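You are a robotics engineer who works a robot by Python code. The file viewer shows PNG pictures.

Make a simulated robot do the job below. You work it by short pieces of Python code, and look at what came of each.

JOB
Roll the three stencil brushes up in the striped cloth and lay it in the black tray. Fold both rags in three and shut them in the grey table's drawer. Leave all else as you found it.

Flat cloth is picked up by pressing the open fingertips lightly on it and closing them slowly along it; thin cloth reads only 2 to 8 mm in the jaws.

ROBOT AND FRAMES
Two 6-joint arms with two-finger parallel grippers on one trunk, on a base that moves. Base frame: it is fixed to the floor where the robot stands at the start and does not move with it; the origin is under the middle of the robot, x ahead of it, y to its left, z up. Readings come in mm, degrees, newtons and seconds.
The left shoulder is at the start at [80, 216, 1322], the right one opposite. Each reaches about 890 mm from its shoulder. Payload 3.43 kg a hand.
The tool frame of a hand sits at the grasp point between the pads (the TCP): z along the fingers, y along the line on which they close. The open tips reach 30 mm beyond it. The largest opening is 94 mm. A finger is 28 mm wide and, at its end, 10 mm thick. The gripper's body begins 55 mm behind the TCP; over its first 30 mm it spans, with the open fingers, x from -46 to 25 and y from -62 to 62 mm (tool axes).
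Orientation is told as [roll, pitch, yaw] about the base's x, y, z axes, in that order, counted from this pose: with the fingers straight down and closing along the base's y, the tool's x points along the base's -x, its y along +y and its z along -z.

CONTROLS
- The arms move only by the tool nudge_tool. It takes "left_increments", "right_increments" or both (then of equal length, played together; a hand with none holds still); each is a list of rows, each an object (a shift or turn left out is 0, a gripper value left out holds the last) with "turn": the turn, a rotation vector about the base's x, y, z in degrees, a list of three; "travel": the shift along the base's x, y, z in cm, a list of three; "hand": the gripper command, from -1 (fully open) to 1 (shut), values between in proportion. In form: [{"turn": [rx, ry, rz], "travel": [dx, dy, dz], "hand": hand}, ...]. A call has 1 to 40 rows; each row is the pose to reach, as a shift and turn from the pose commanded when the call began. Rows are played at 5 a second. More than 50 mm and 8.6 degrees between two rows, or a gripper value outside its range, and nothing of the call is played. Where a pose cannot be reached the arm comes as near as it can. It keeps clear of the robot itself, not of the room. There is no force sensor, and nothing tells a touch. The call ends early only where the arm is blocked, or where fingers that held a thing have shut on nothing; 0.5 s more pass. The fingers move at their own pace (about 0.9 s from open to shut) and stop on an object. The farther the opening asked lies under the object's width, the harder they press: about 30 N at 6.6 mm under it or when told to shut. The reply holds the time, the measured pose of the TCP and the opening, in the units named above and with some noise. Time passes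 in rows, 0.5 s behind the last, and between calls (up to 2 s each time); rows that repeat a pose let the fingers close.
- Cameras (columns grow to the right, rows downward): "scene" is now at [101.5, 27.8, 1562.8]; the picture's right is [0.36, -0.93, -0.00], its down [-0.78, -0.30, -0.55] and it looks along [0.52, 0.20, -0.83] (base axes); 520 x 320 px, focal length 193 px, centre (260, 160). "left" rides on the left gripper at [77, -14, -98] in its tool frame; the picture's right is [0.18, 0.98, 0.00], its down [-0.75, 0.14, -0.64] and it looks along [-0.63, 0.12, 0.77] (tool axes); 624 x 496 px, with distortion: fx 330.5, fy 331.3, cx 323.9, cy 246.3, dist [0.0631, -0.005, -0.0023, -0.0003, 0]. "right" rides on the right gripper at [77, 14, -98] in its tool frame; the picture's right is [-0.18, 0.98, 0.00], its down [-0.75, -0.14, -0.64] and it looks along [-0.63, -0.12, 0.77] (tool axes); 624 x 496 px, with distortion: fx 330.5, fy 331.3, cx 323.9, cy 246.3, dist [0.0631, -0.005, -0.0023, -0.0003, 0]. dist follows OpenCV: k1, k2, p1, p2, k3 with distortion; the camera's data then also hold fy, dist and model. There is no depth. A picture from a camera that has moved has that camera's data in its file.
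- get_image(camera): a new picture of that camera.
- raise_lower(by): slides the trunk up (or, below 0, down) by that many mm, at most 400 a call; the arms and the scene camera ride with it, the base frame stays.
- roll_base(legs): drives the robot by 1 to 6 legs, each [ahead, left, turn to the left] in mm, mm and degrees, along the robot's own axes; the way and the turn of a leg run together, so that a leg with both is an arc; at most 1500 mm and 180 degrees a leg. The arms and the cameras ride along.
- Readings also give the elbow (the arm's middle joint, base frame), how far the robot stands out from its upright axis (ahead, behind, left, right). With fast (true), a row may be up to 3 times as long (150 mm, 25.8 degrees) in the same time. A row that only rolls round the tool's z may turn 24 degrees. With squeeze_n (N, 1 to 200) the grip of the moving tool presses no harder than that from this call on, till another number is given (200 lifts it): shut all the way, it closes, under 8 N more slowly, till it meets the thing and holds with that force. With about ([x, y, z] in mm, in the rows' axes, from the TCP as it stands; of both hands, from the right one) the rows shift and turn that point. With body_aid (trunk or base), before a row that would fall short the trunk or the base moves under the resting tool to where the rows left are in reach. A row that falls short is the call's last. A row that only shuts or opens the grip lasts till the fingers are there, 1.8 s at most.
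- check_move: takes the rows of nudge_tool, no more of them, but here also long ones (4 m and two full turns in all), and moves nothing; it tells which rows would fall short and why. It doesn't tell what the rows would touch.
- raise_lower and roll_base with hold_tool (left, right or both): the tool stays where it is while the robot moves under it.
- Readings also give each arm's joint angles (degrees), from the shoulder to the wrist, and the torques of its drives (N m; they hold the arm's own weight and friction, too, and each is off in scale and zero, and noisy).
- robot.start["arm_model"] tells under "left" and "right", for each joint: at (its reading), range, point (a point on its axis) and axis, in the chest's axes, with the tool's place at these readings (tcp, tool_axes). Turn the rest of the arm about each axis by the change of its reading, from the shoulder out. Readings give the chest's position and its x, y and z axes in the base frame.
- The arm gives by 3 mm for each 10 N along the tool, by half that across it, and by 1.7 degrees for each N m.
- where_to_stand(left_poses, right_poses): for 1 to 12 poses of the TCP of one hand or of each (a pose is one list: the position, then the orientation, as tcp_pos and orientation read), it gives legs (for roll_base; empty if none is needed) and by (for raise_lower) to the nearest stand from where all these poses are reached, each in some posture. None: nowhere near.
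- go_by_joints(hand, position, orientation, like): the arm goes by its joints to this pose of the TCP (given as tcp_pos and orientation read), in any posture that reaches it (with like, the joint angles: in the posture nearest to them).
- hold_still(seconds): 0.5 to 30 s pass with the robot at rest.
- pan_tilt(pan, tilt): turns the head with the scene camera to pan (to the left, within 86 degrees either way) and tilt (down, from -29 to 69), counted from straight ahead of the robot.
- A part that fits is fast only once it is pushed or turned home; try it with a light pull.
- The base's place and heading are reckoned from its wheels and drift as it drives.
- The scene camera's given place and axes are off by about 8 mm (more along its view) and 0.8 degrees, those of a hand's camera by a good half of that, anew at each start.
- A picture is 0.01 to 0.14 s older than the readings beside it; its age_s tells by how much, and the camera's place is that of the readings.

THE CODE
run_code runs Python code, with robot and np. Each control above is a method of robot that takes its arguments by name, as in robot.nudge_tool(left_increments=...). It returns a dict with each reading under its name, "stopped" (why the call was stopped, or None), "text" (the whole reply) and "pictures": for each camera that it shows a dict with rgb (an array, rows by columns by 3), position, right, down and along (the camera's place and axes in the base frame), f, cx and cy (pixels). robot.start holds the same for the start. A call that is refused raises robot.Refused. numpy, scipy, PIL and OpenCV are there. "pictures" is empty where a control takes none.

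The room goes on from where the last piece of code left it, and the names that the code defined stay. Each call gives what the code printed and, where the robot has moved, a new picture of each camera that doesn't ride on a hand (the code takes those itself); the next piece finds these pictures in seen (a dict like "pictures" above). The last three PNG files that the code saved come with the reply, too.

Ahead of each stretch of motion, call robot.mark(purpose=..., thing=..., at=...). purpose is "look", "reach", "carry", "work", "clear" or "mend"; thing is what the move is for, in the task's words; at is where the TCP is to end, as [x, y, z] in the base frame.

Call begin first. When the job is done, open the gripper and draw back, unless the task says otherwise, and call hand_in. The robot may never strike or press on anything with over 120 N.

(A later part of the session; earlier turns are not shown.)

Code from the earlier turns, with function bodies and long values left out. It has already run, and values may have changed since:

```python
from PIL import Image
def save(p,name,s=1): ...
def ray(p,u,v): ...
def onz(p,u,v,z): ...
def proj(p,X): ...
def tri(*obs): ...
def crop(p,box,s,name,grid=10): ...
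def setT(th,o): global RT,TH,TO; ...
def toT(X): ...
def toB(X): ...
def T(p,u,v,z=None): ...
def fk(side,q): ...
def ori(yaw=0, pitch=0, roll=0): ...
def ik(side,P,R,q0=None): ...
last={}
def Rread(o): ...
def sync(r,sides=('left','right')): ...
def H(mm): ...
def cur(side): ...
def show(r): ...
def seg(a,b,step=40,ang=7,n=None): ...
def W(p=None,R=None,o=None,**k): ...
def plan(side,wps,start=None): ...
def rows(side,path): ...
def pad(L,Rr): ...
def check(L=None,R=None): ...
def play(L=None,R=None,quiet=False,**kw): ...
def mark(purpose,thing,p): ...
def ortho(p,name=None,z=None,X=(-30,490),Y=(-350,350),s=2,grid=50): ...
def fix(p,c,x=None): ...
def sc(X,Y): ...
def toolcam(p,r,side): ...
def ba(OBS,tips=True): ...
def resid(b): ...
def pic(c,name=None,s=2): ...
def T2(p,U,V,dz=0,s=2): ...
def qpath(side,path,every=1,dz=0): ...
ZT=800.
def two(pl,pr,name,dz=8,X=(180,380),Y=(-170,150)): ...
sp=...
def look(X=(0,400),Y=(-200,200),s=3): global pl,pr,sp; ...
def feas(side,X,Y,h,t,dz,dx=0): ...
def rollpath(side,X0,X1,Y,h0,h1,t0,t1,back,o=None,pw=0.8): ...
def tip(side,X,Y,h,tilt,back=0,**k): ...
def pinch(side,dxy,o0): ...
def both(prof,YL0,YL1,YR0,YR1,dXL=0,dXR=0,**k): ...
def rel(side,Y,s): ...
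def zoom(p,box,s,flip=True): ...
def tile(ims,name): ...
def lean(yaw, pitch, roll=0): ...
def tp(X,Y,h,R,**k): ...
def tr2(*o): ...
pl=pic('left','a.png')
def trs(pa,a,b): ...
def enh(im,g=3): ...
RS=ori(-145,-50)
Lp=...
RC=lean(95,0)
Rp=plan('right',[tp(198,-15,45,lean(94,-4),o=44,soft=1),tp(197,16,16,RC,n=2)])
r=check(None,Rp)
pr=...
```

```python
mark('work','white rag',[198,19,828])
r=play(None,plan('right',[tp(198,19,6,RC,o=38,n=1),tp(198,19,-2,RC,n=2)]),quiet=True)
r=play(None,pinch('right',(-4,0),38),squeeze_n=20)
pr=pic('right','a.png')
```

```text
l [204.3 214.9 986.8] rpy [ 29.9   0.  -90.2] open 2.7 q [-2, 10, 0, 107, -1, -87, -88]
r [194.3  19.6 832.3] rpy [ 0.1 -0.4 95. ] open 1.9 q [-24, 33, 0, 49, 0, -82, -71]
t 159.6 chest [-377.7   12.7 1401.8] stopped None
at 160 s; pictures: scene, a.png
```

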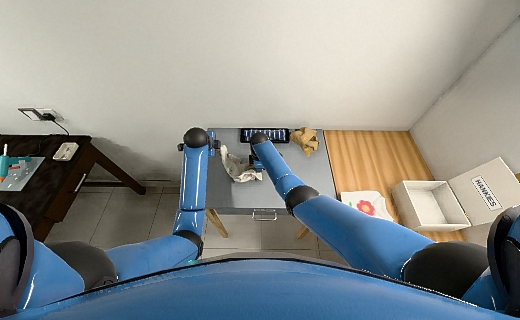

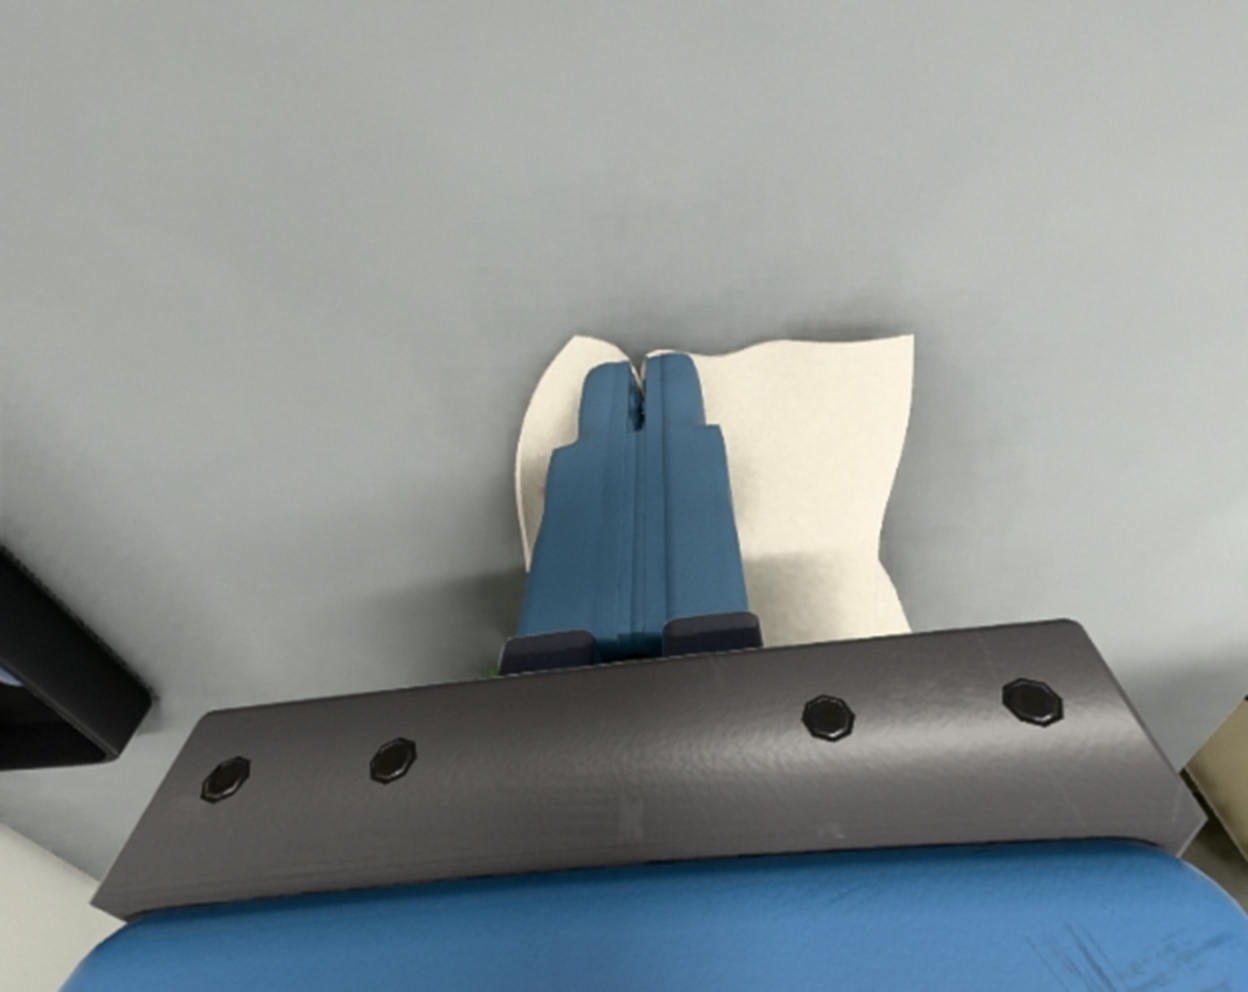

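```python
Lp=plan('left',[tp(195,250,220,ori(-90,-36),n=4),tp(150,285,320,ori(-90,-50),n=6)])
Rp=plan('right',[tp(185,12,150,ori(92,-22),n=4),tp(150,10,320,ori(90,-50),n=6)])
qpath('left',Lp,4);qpath('right',Rp,4)
r=check(Lp,Rp)
if 'every row' in r['text']:
    mark('work','white rag',Rp[-1][0]);play(Lp,Rp);r=robot.hold_still(seconds=0.5);look();crop(sp,(150,80,330,230),7,'c.png')
```

```text
0 [ 198.1  223.8 1000.6] [-1, 9, 0, 110, 0, -88, -89] 0.0
4 [ 169.   255.8 1060.1] [4, 6, 0, 124, 3, -92, -93] 0.0
8 [ 135.4  279.2 1123.4] [10, 3, 0, 137, 7, -93, -96] 0.0
9 [ 127.   285.  1139.3] [11, 2, 0, 140, 9, -93, -97] 0.0
0 [188.9  17.2 865.5] [-25, 27, 0, 65, -2, -87, -69] 0.0
4 [ 166.    11.7 1004.7] [-30, 16, 0, 104, -13, -96, -66] 0.0
8 [ 134.8   10.3 1112.4] [-36, 11, 0, 124, -25, -96, -66] 0.0
9 [ 127.    10.  1139.3] [-38, 11, 0, 128, -29, -96, -66] 0.0
every row is in reach
l [ 127.4  284.7 1140.1] rpy [ 50.    0.1 -90. ] open 2.7 q [11, 2, 0, 140, 9, -93, -97]
r [ 126.9    9.9 1140.8] rpy [-49.7  -0.3  89.9] open 1.9 q [-38, 11, 0, 129, -29, -96, -66]
t 162.2 chest [-376.6   12.7 1401.8] stopped None
at 163 s; pictures: scene, a.png, b.png, c.png
```

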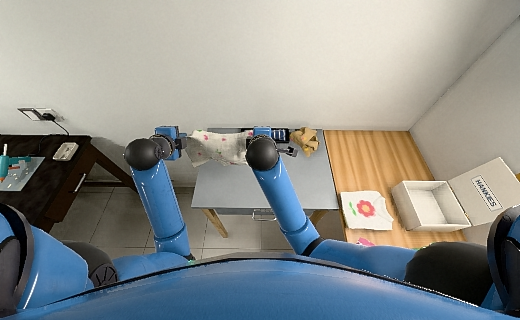

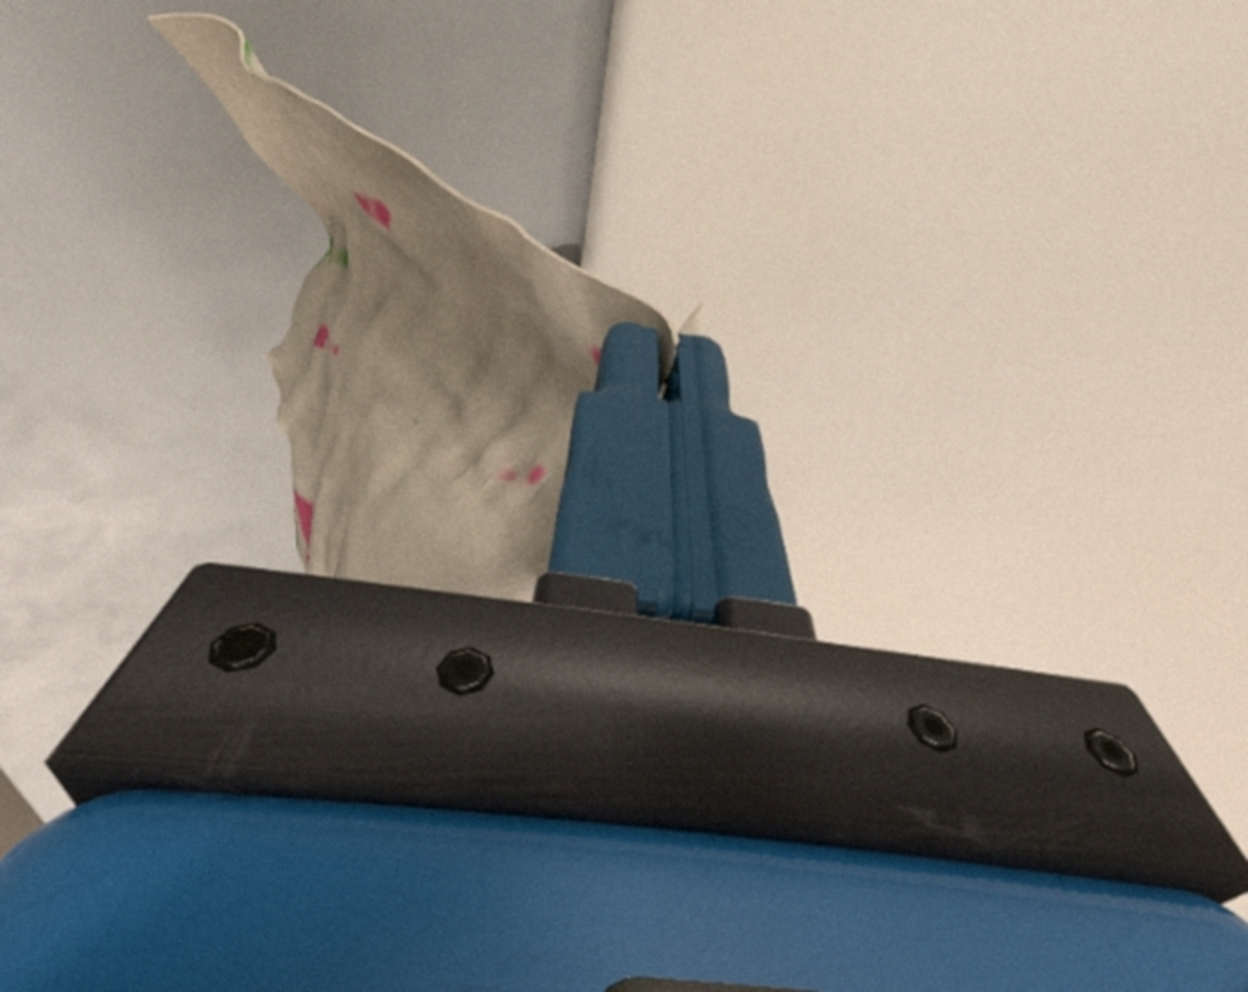

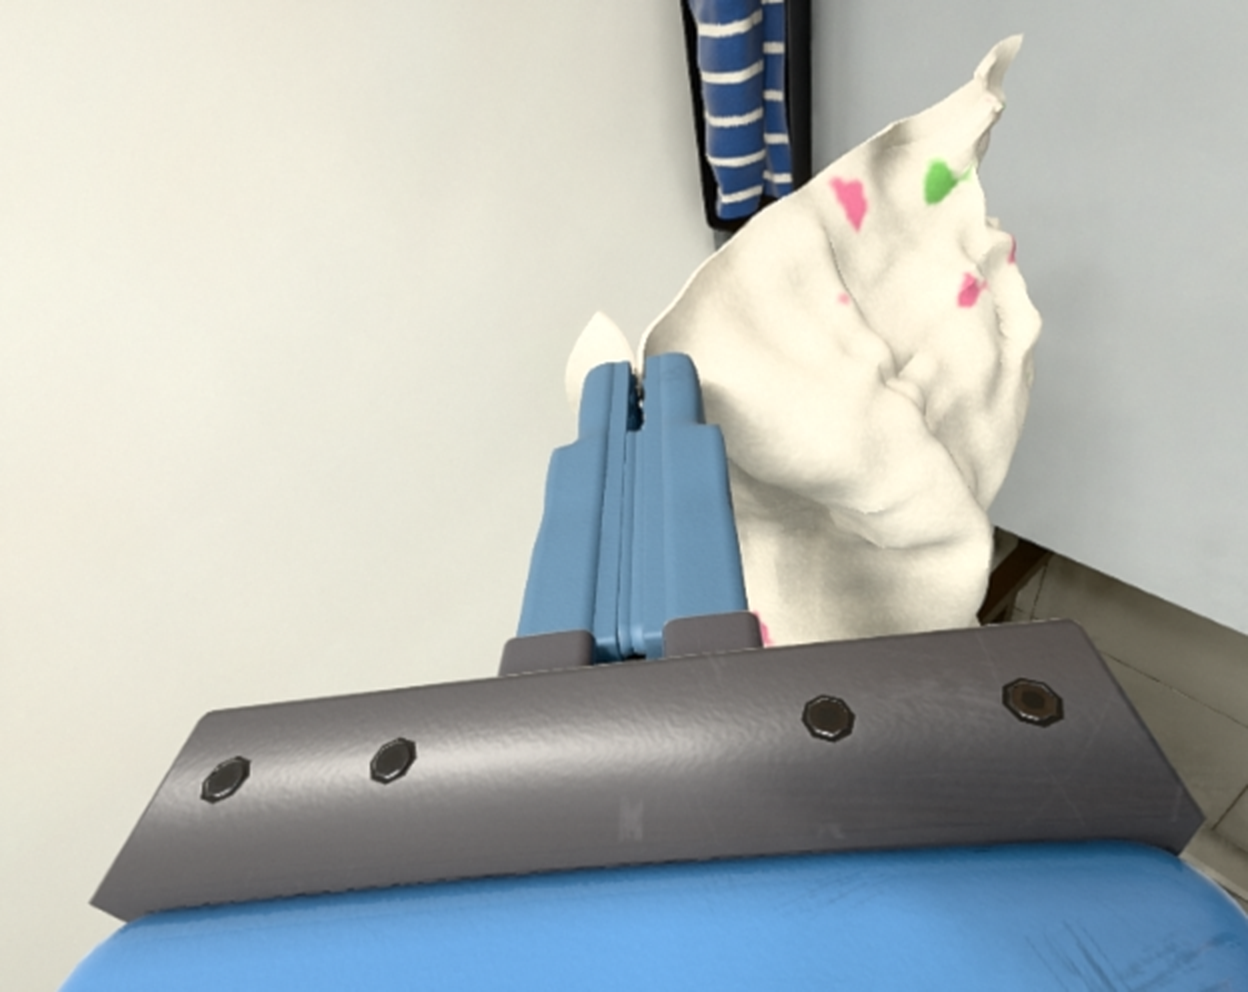

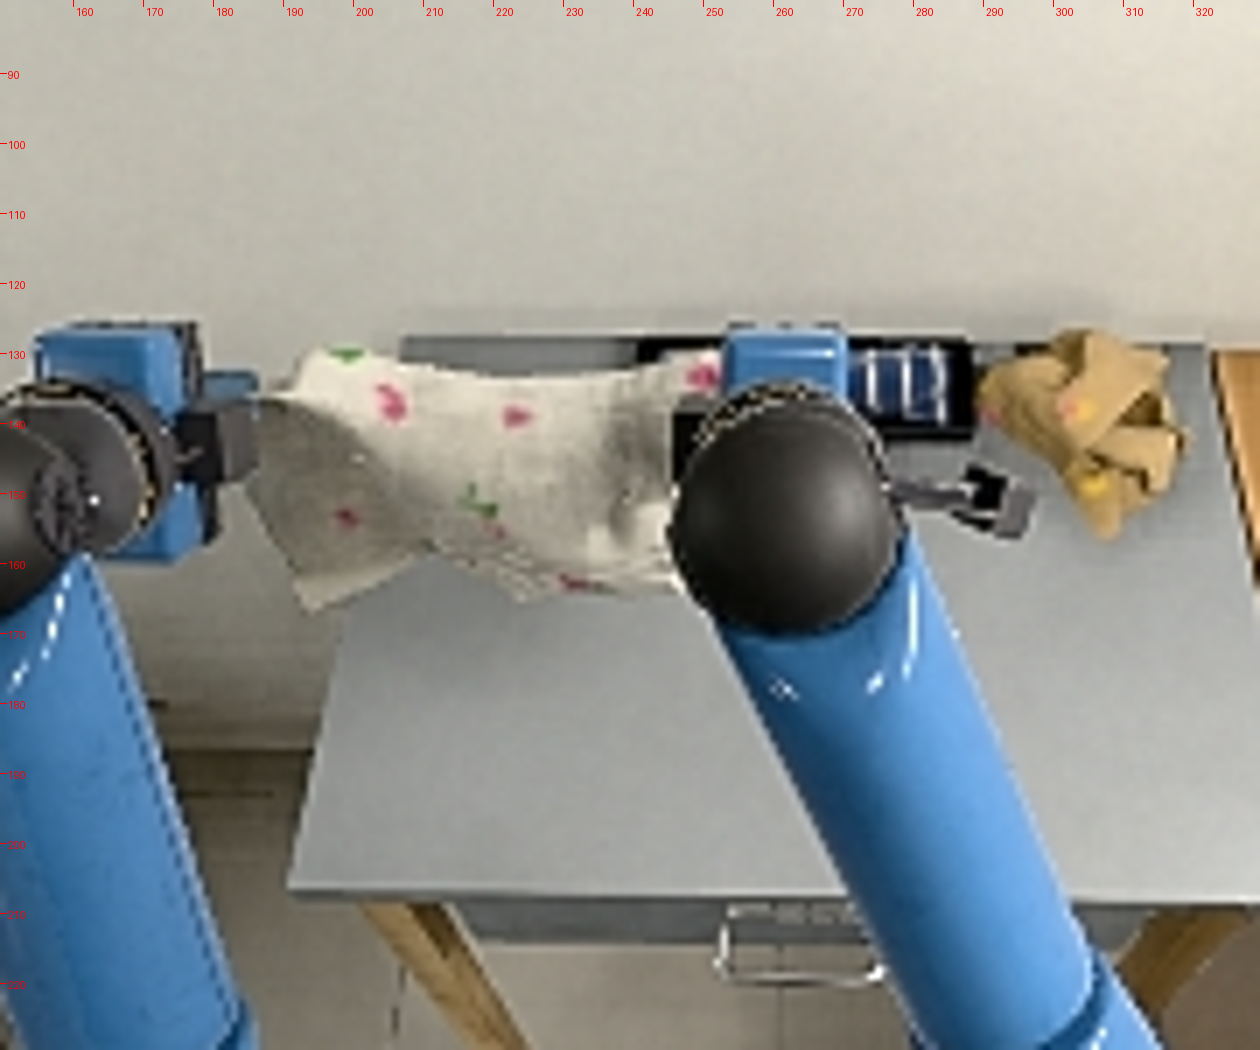

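```python
import inspect
look()
```

```text
at 163 s; pictures: a.png, b.png, c.png
```

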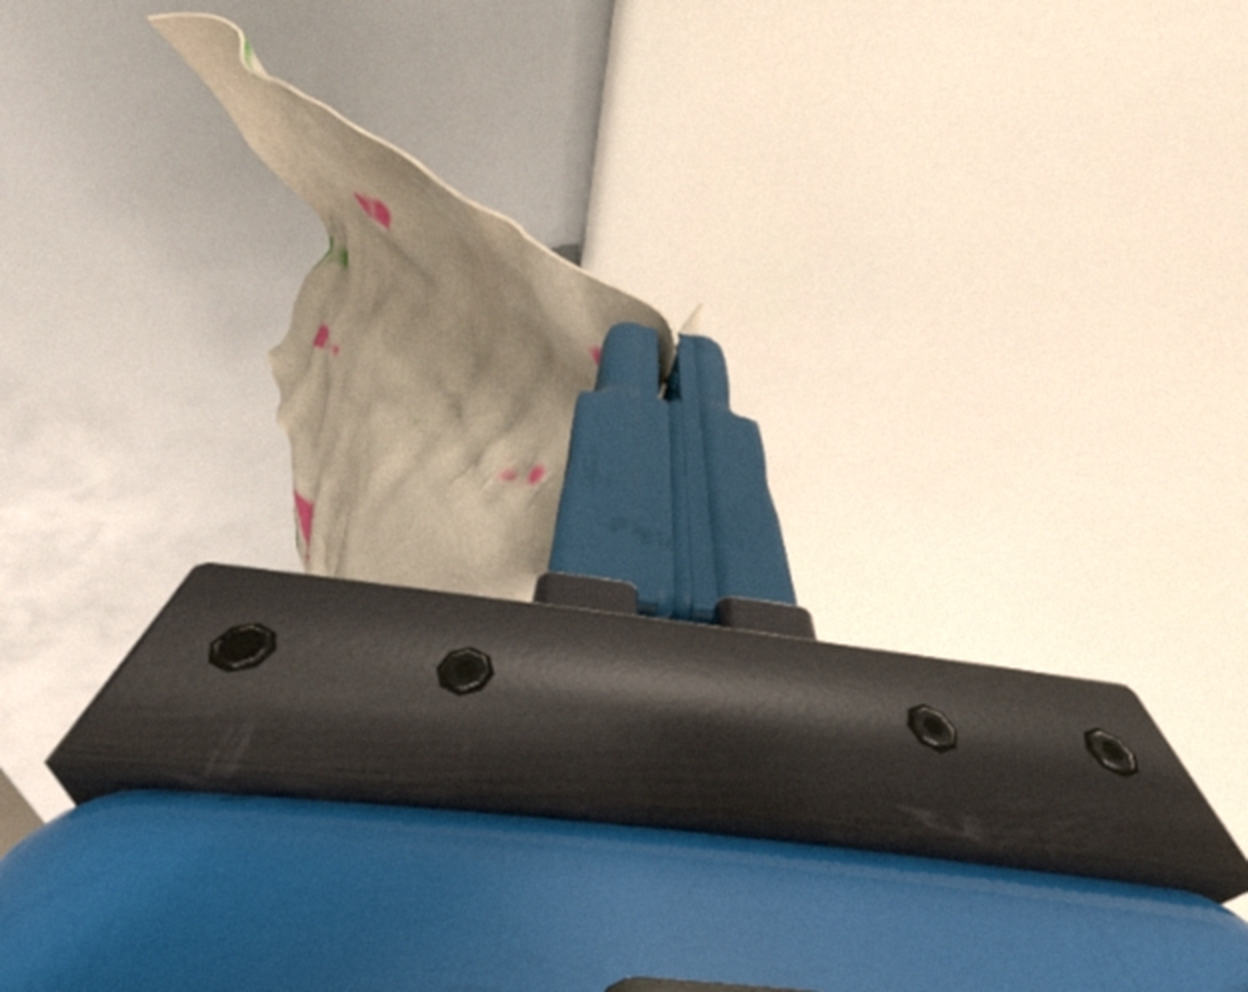

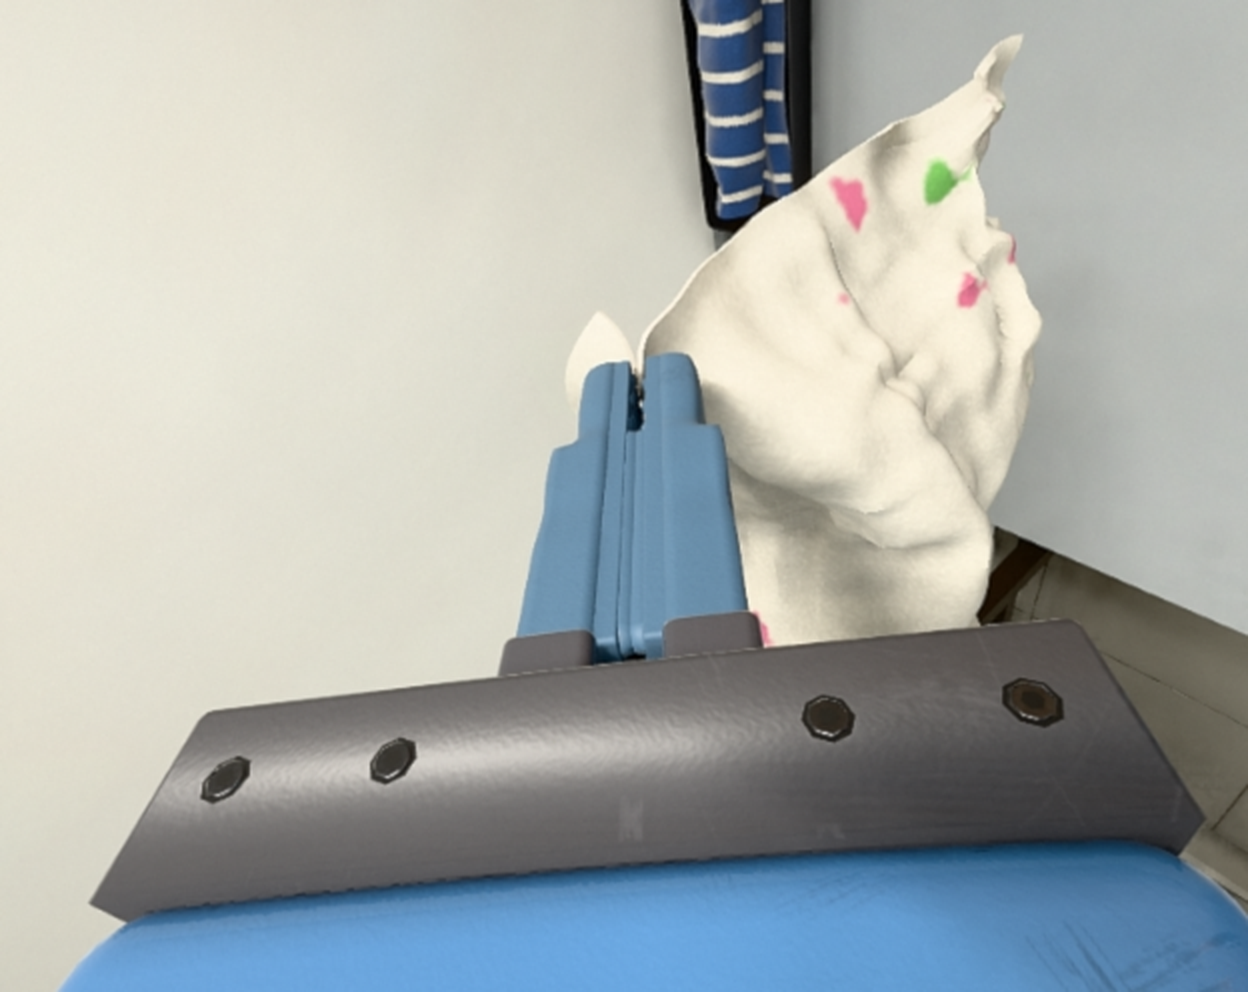

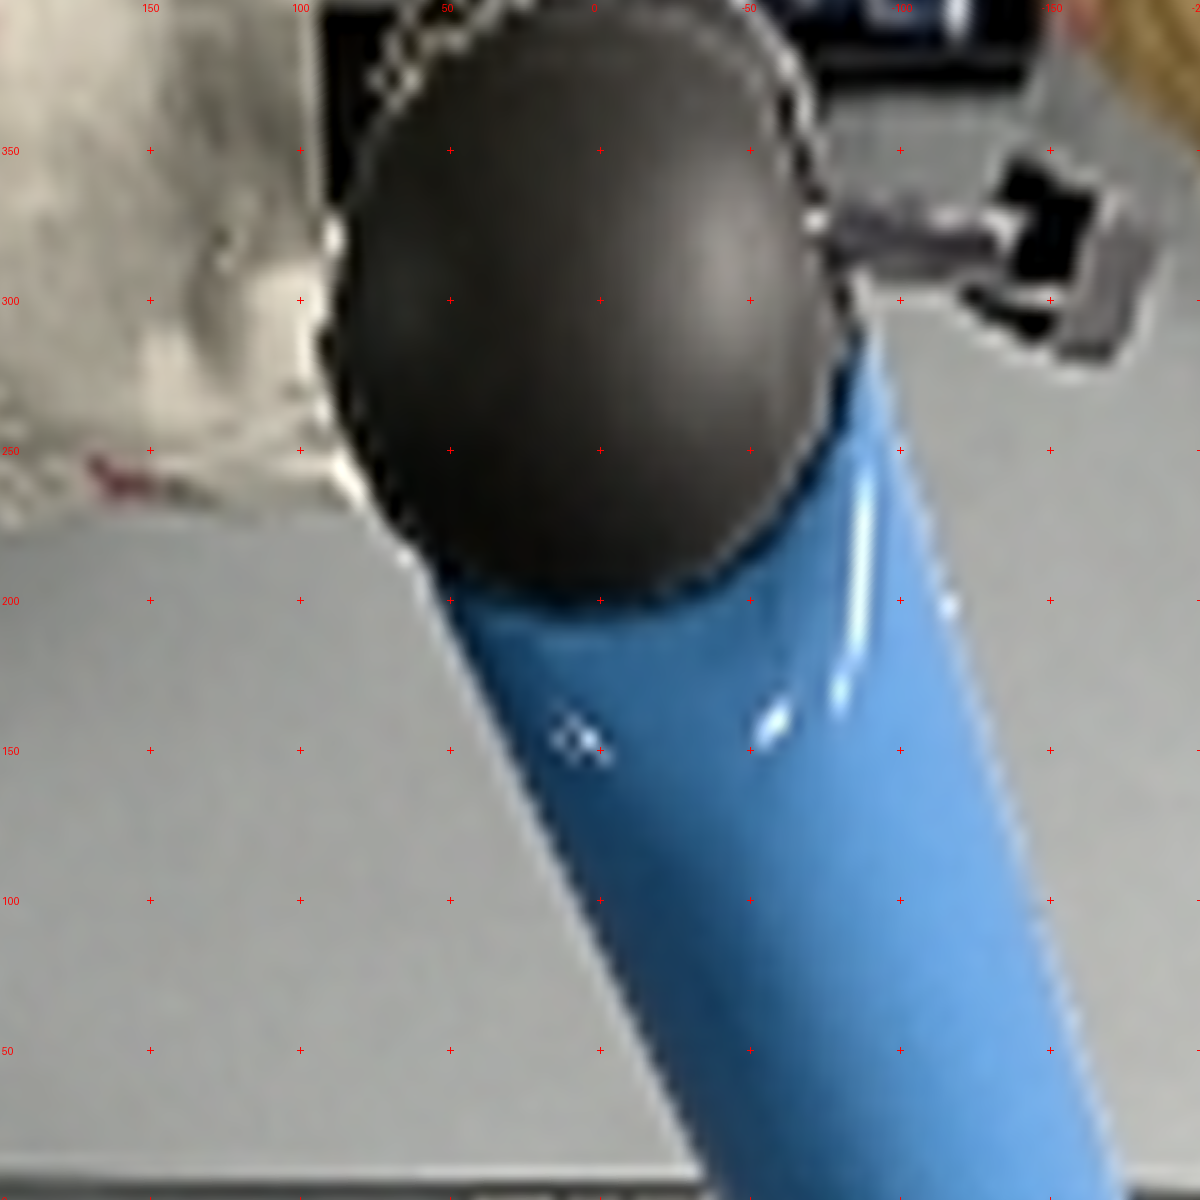

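```python
prof=[(130,305,-50),(100,280,-50),(70,250,-50),(45,215,-50),(30,180,-48),(30,145,-46),(45,115,-44),(70,88,-42),(100,65,-40),(130,48,-38),(160,36,-36),(190,27,-34),(215,20,-32),(235,15,-30),(250,12,-30)]
Lp,Rp=both(prof,285,292,10,4)
r=check(Lp,Rp);print(r['text'][:600])
ch=toT(last['chest position'])
for dz in (0,-50,-100):
    print(dz,[(X,feas('left',X,290,0,0,dz),feas('right',X,5,0,0,dz)) for X in (40,200,250,280,310)])
print([(X,t,feas('left',X,290,10,t,-70),feas('right',X,5,10,t,-70)) for X in (120,180) for t in (-50,20,30,40)])
```

```text
left hand would fall short: row 5, 6 (row 5: the arm would meet the robot's body; short by 32.0 mm and 2.0 degrees; another posture of the arm reaches the last pose; with body_aid the robot looks for a place from which the rows are in reach)
left hand would fall short: row 5, 6 (row 5: the arm would meet the robot's body; short by 32.0 mm and 2.0 degrees; another posture of the arm reaches the last pose; with body_aid the robot looks for a place from which the rows are in reach)
0 [(40, np.True_, np.True_), (200, np.True_, np.True_), (250, np.True_, np.False_), (280, np.False_, np.False_), (310, np.False_, np.False_)]
-50 [(40, np.True_, np.True_), (200, np.True_, np.True_), (250, np.True_, np.True_), (280, np.True_, np.False_), (310, np.False_, np.False_)]
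-100 [(40, np.True_, np.True_), (200, np.True_, np.True_), (250, np.True_, np.True_), (280, np.True_, np.True_), (310, np.True_, np.False_)]
[(120, -50, np.True_, np.True_), (120, 20, np.False_, np.True_), (120, 30, np.False_, np.True_), (120, 40, np.False_, np.False_), (180, -50, np.True_, np.True_), (180, 20, np.True_, np.True_), (180, 30, np.True_, np.False_), (180, 40, np.False_, np.False_)]
at 163 s; pictures: scene
```

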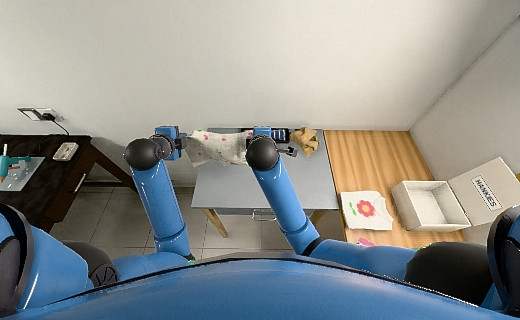

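```python
for nm,prof in dict(
 a=[(130,305,-46),(100,280,-42),(70,250,-38),(48,215,-34),(35,180,-30),(35,145,-28),(48,115,-28),(70,88,-28),(100,65,-28),(130,48,-28),(160,36,-28),(190,27,-28),(215,20,-28),(235,15,-28),(250,12,-28)],
 b=[(130,305,-48),(105,280,-45),(80,250,-42),(62,215,-39),(52,180,-36),(52,145,-34),(62,115,-32),(80,88,-30),(105,65,-30),(132,48,-30),(160,36,-30),(190,27,-30),(215,20,-30),(235,15,-30),(250,12,-30)]).items():
    Lp,Rp=both(prof,285,292,10,4)
    r=check(Lp,Rp);print(nm,r['text'][:300])
```

```text
every row is in reach
a every row is in reach
every row is in reach
b every row is in reach
at 163 s; pictures: scene
```

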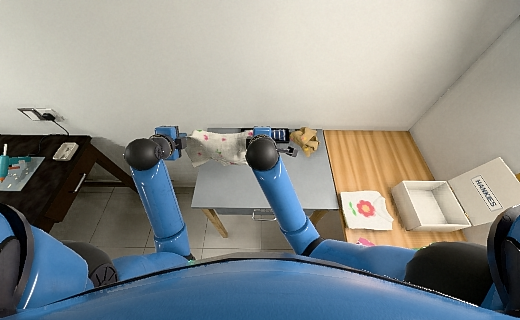

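```python
prof=[(130,305,-46),(100,280,-42),(70,250,-38),(46,215,-34),(32,180,-30),(32,145,-28),(46,115,-28),(70,88,-28),(100,65,-28),(130,48,-28)]
Lp,Rp=both(prof,285,291,10,4)
r=check(Lp,Rp)
if 'every row' in r['text']:
    mark('work','white rag',[130,291,ZT+75])
    play(Lp,Rp)
    look(X=(-60,340),Y=(-60,340))
```

```text
every row is in reach
l [116.9 291.5 873.6] rpy [ 28.   -0.1 -90.2] open 2.7 q [11, -5, 0, 105, 6, -72, -102]
r [116.1   4.4 875.1] rpy [-27.7   0.1  89.8] open 1.9 q [-33, 4, 0, 96, -15, -76, -56]
t 166.5 chest [-377.    12.7 1401.8] stopped None
at 167 s; pictures: scene, a.png, b.png, c.png
```

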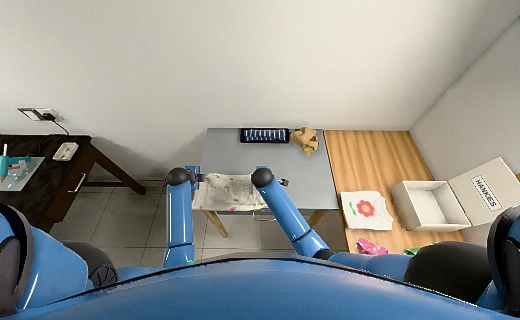

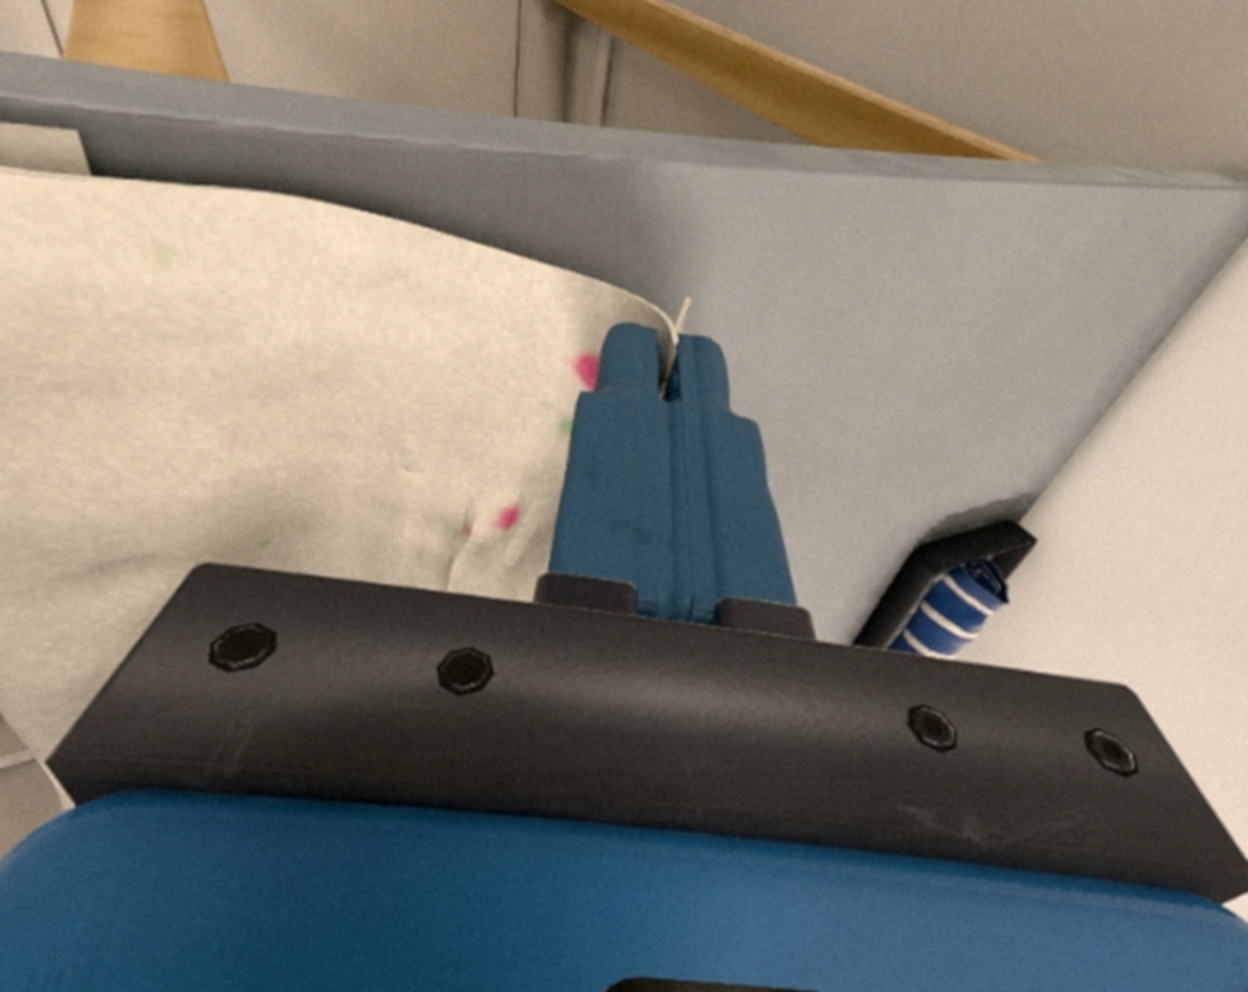

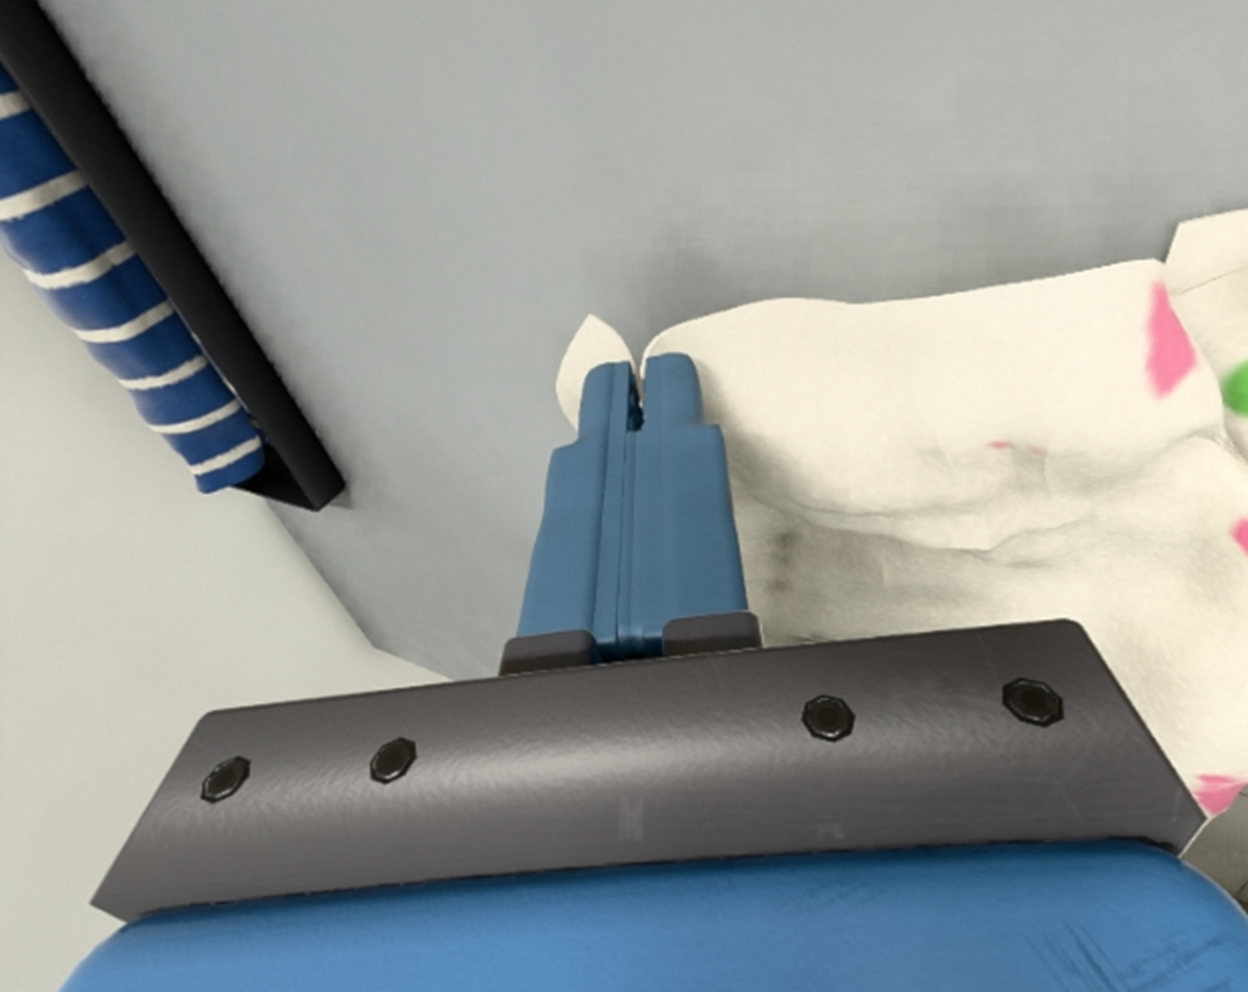

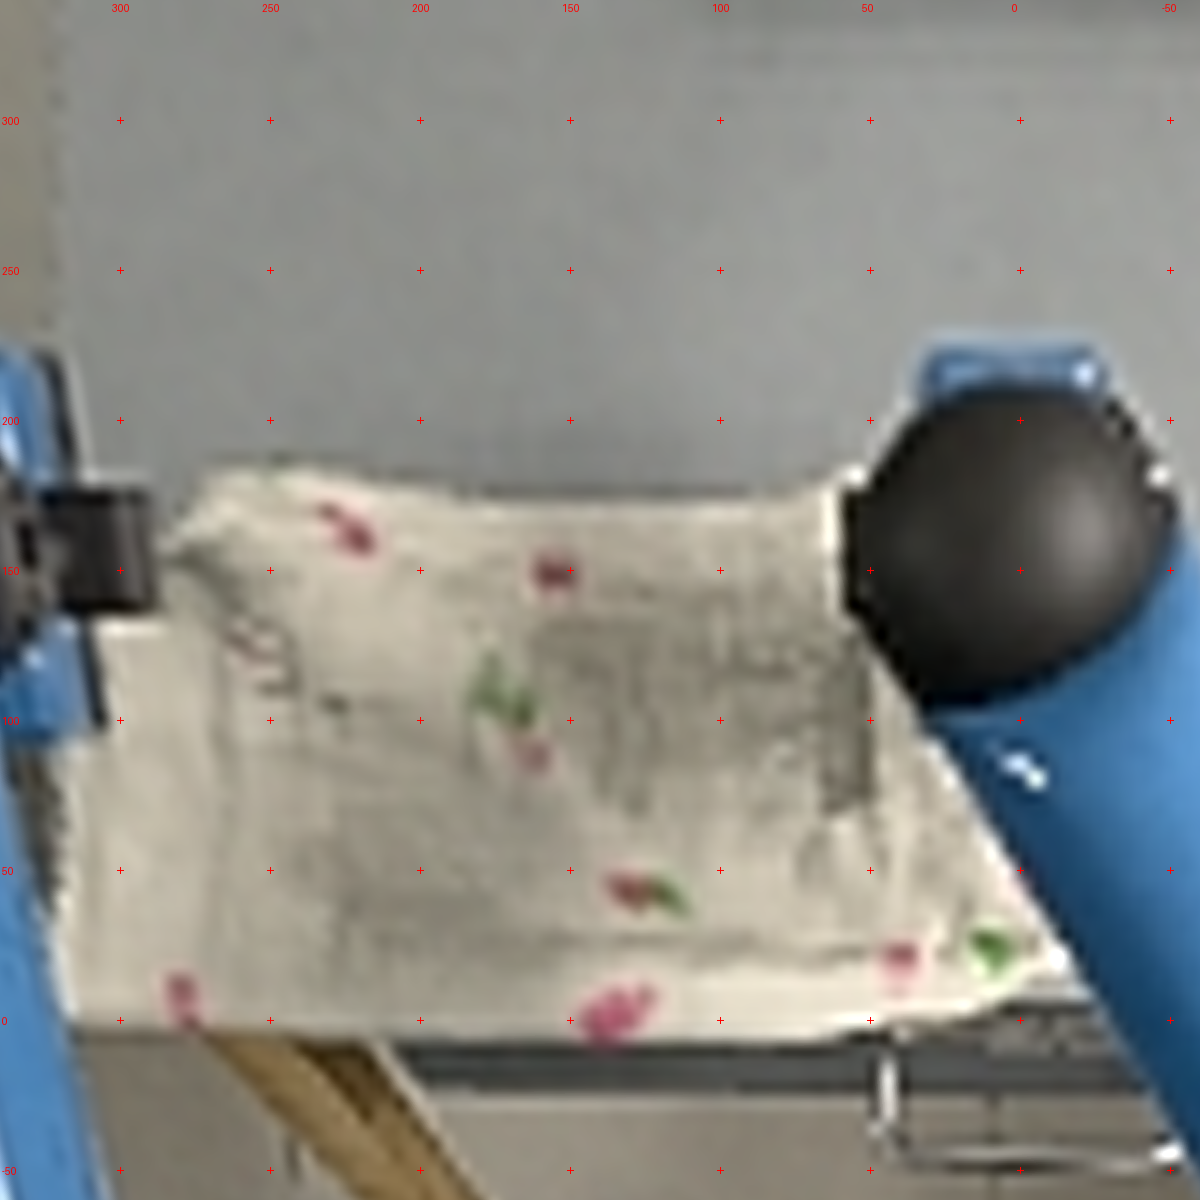

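```python
prof=[(155,48,-28),(180,46,-28),(205,42,-28),(228,36,-28),(250,30,-28)]
Lp,Rp=both(prof,291,290,4,2)
r=check(Lp,Rp)
if 'every row' in r['text']:
    mark('work','white rag',[240,290,ZT+55])
    play(Lp,Rp)
    look(X=(-30,370),Y=(-60,340))
```

```text
every row is in reach
l [236.4 290.3 856.5] rpy [ 28.    0.  -90.2] open 2.7 q [8, 14, 0, 78, 4, -65, -99]
r [235.9   1.7 857.2] rpy [-27.8   0.1  89.8] open 1.9 q [-25, 21, 0, 69, -13, -65, -62]
t 168.1 chest [-377.9   12.4 1401.8] stopped None
at 168 s; pictures: scene, a.png, b.png, c.png
```

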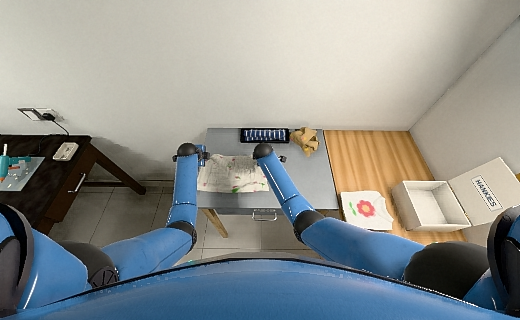

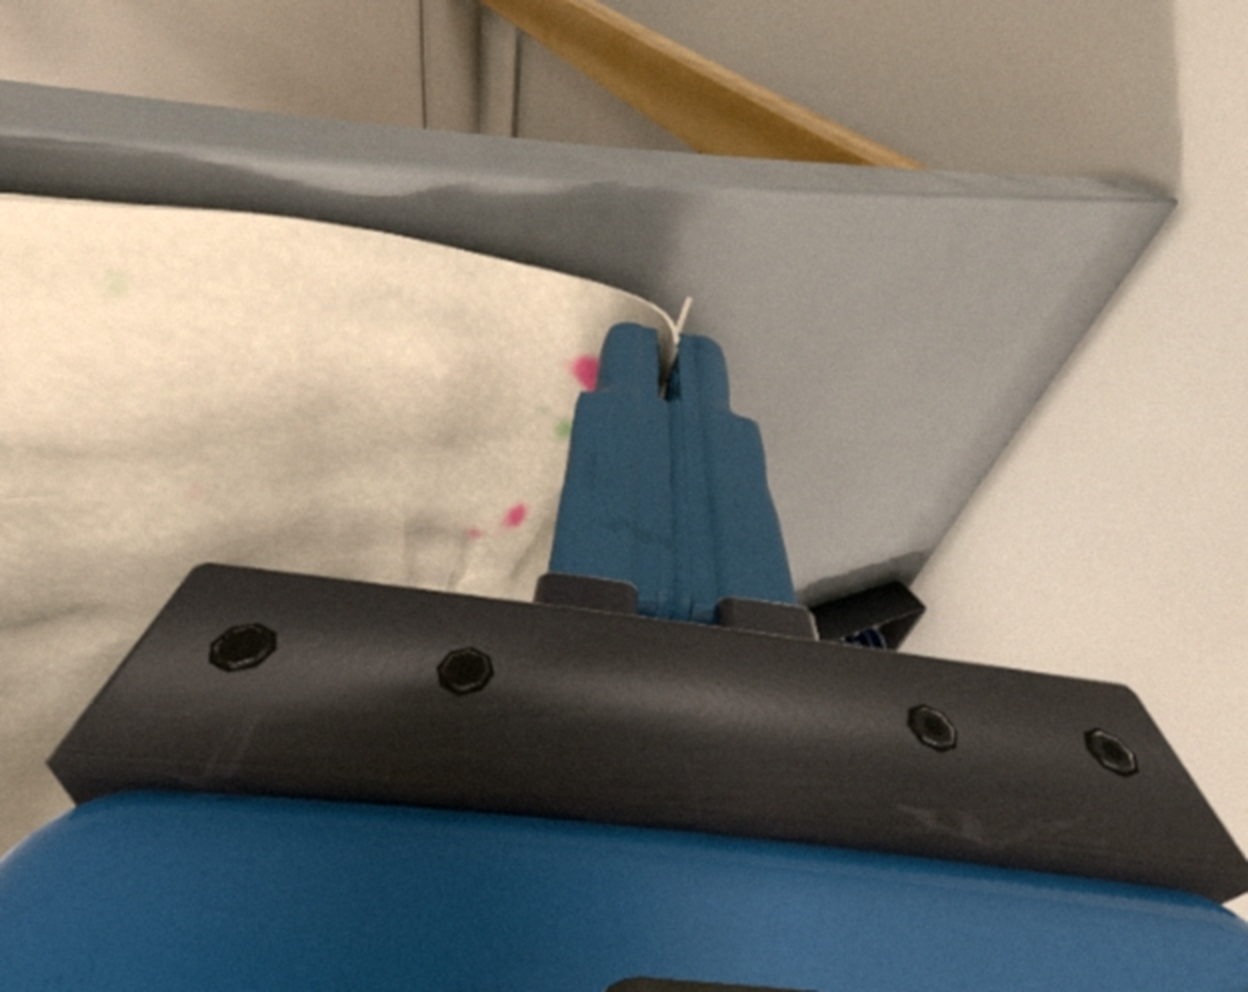

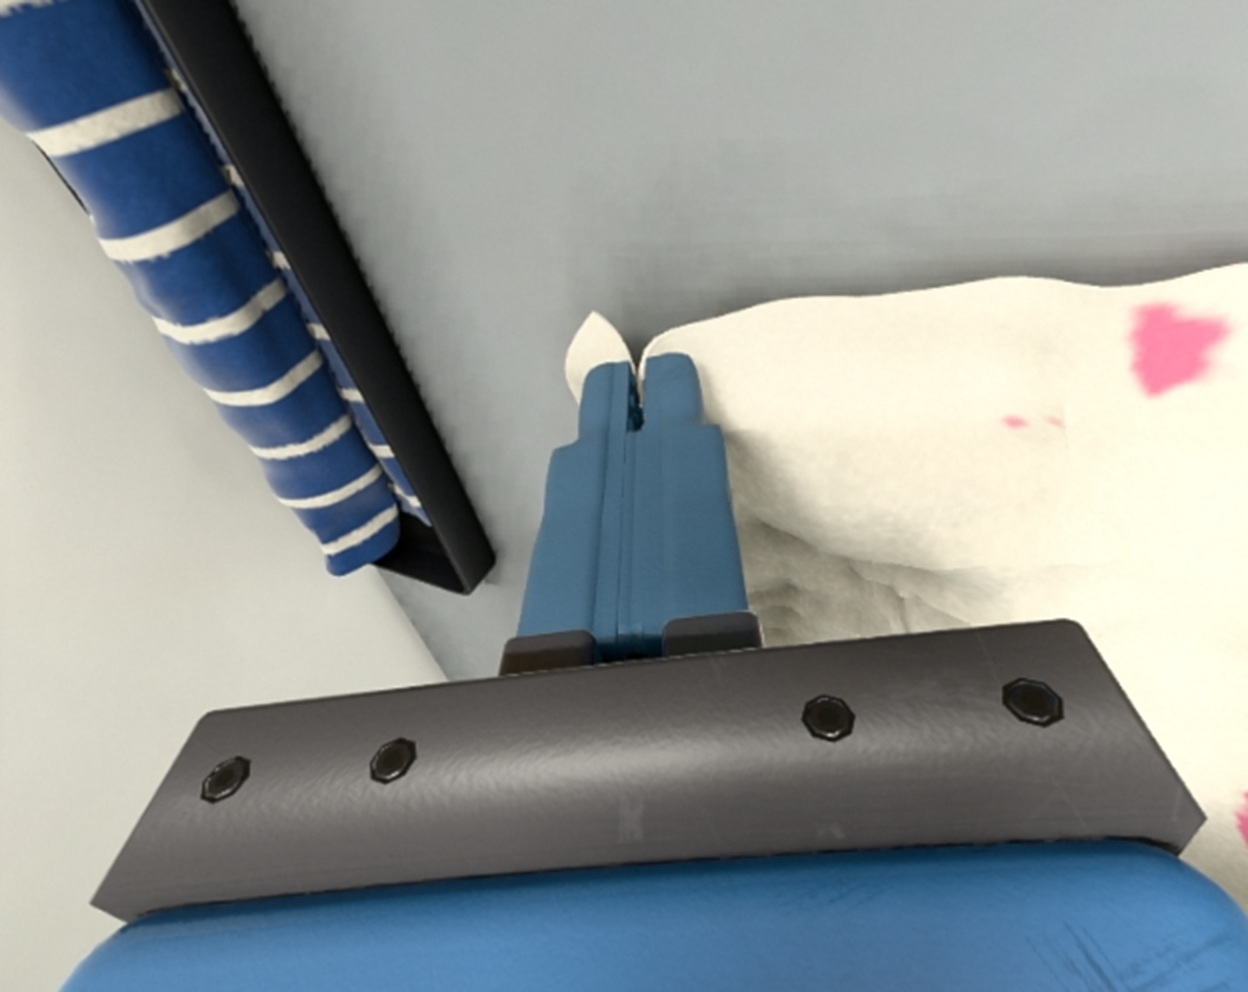

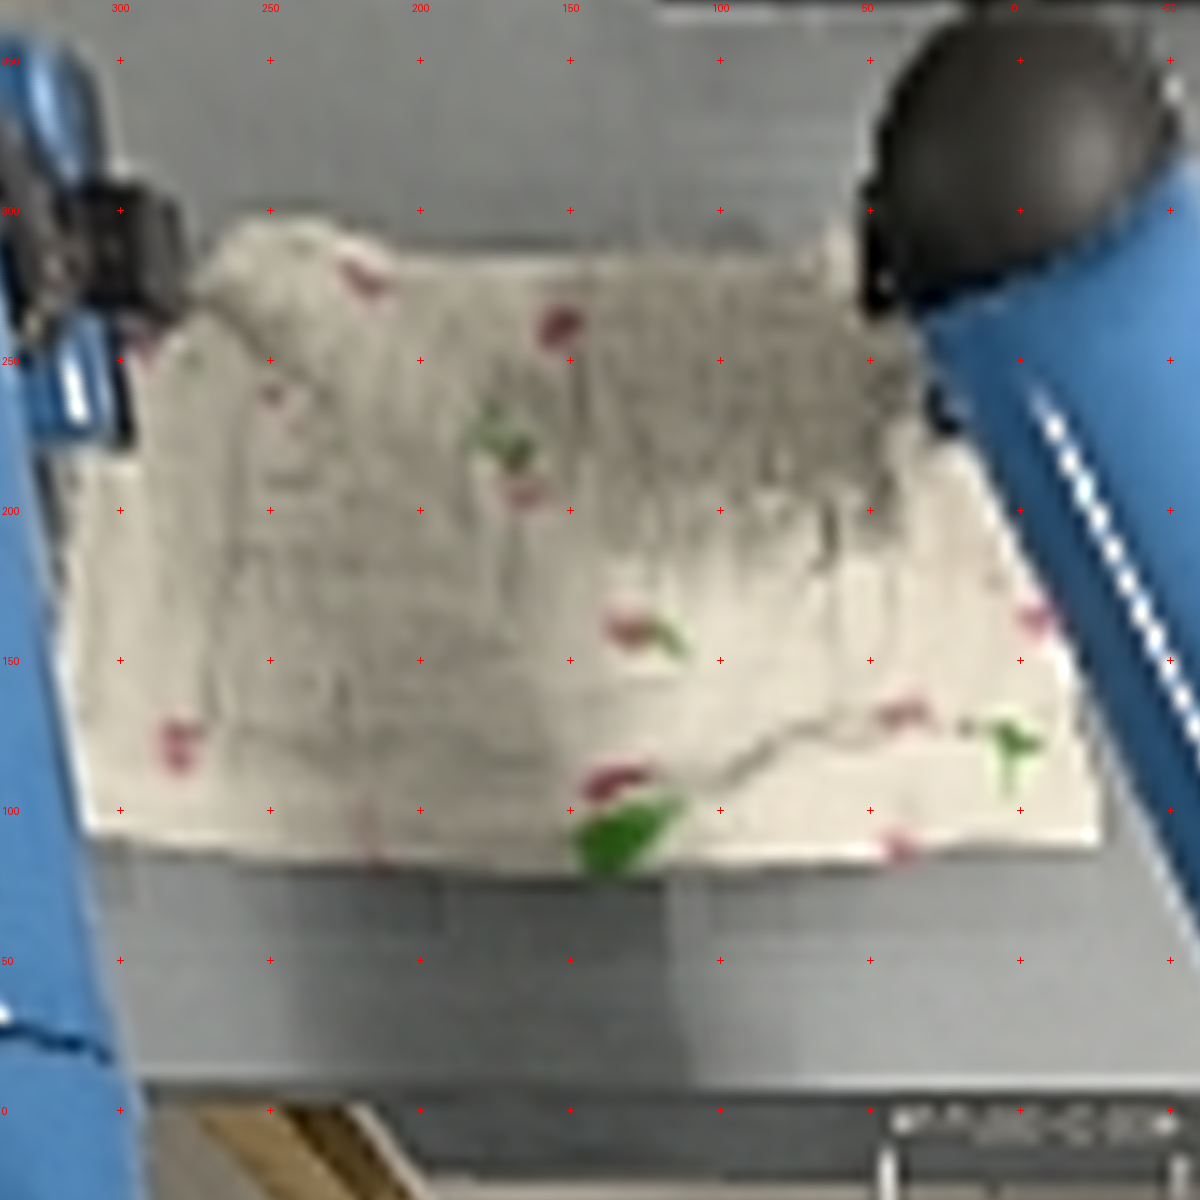

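```python
def shifted(p,d):
    q=dict(p);q['position']=toB(toT(np.array(p['position']))+np.array(d,float));return q
q=shifted(pl,[-119.5,1.2,17.1])
print('tucked corner earlier',T2(q,78,128,1),T2(q,0,122,1),T2(q,92,175,1))
q=shifted(pr,[-119.8,2.7,17.9])
print('right earlier',T2(q,1180,222,2),T2(q,1245,208,2),T2(q,1160,262,8),T2(q,1165,340,8),T2(q,1240,390,5))
ims=[pic('scene') for _ in range(6)]
avg=dict(ims[0]);avg['rgb']=np.mean([i['rgb'].astype(float) for i in ims],0).round().astype('u1')
Image.fromarray(avg['rgb'][145:205,190:280]).resize((1350,900),Image.LANCZOS).save('a.png')
ortho(pl,'b.png',X=(50,350),Y=(100,350),s=3);ortho(pr,'c.png',X=(50,350),Y=(-80,170),s=3)
```

```text
tucked corner earlier [ 41.3 321.1 801. ] [ 32.2 320.9 801. ] [ 40.9 314.1 801. ]
right earlier [ 41.5 -18.5 802. ] [ 33.6 -20.4 802. ] [ 43.1 -14.  808. ] [ 38.5   1.1 808. ] [ 24.4  12.6 805. ]
at 168 s; pictures: a.png, b.png, c.png
```

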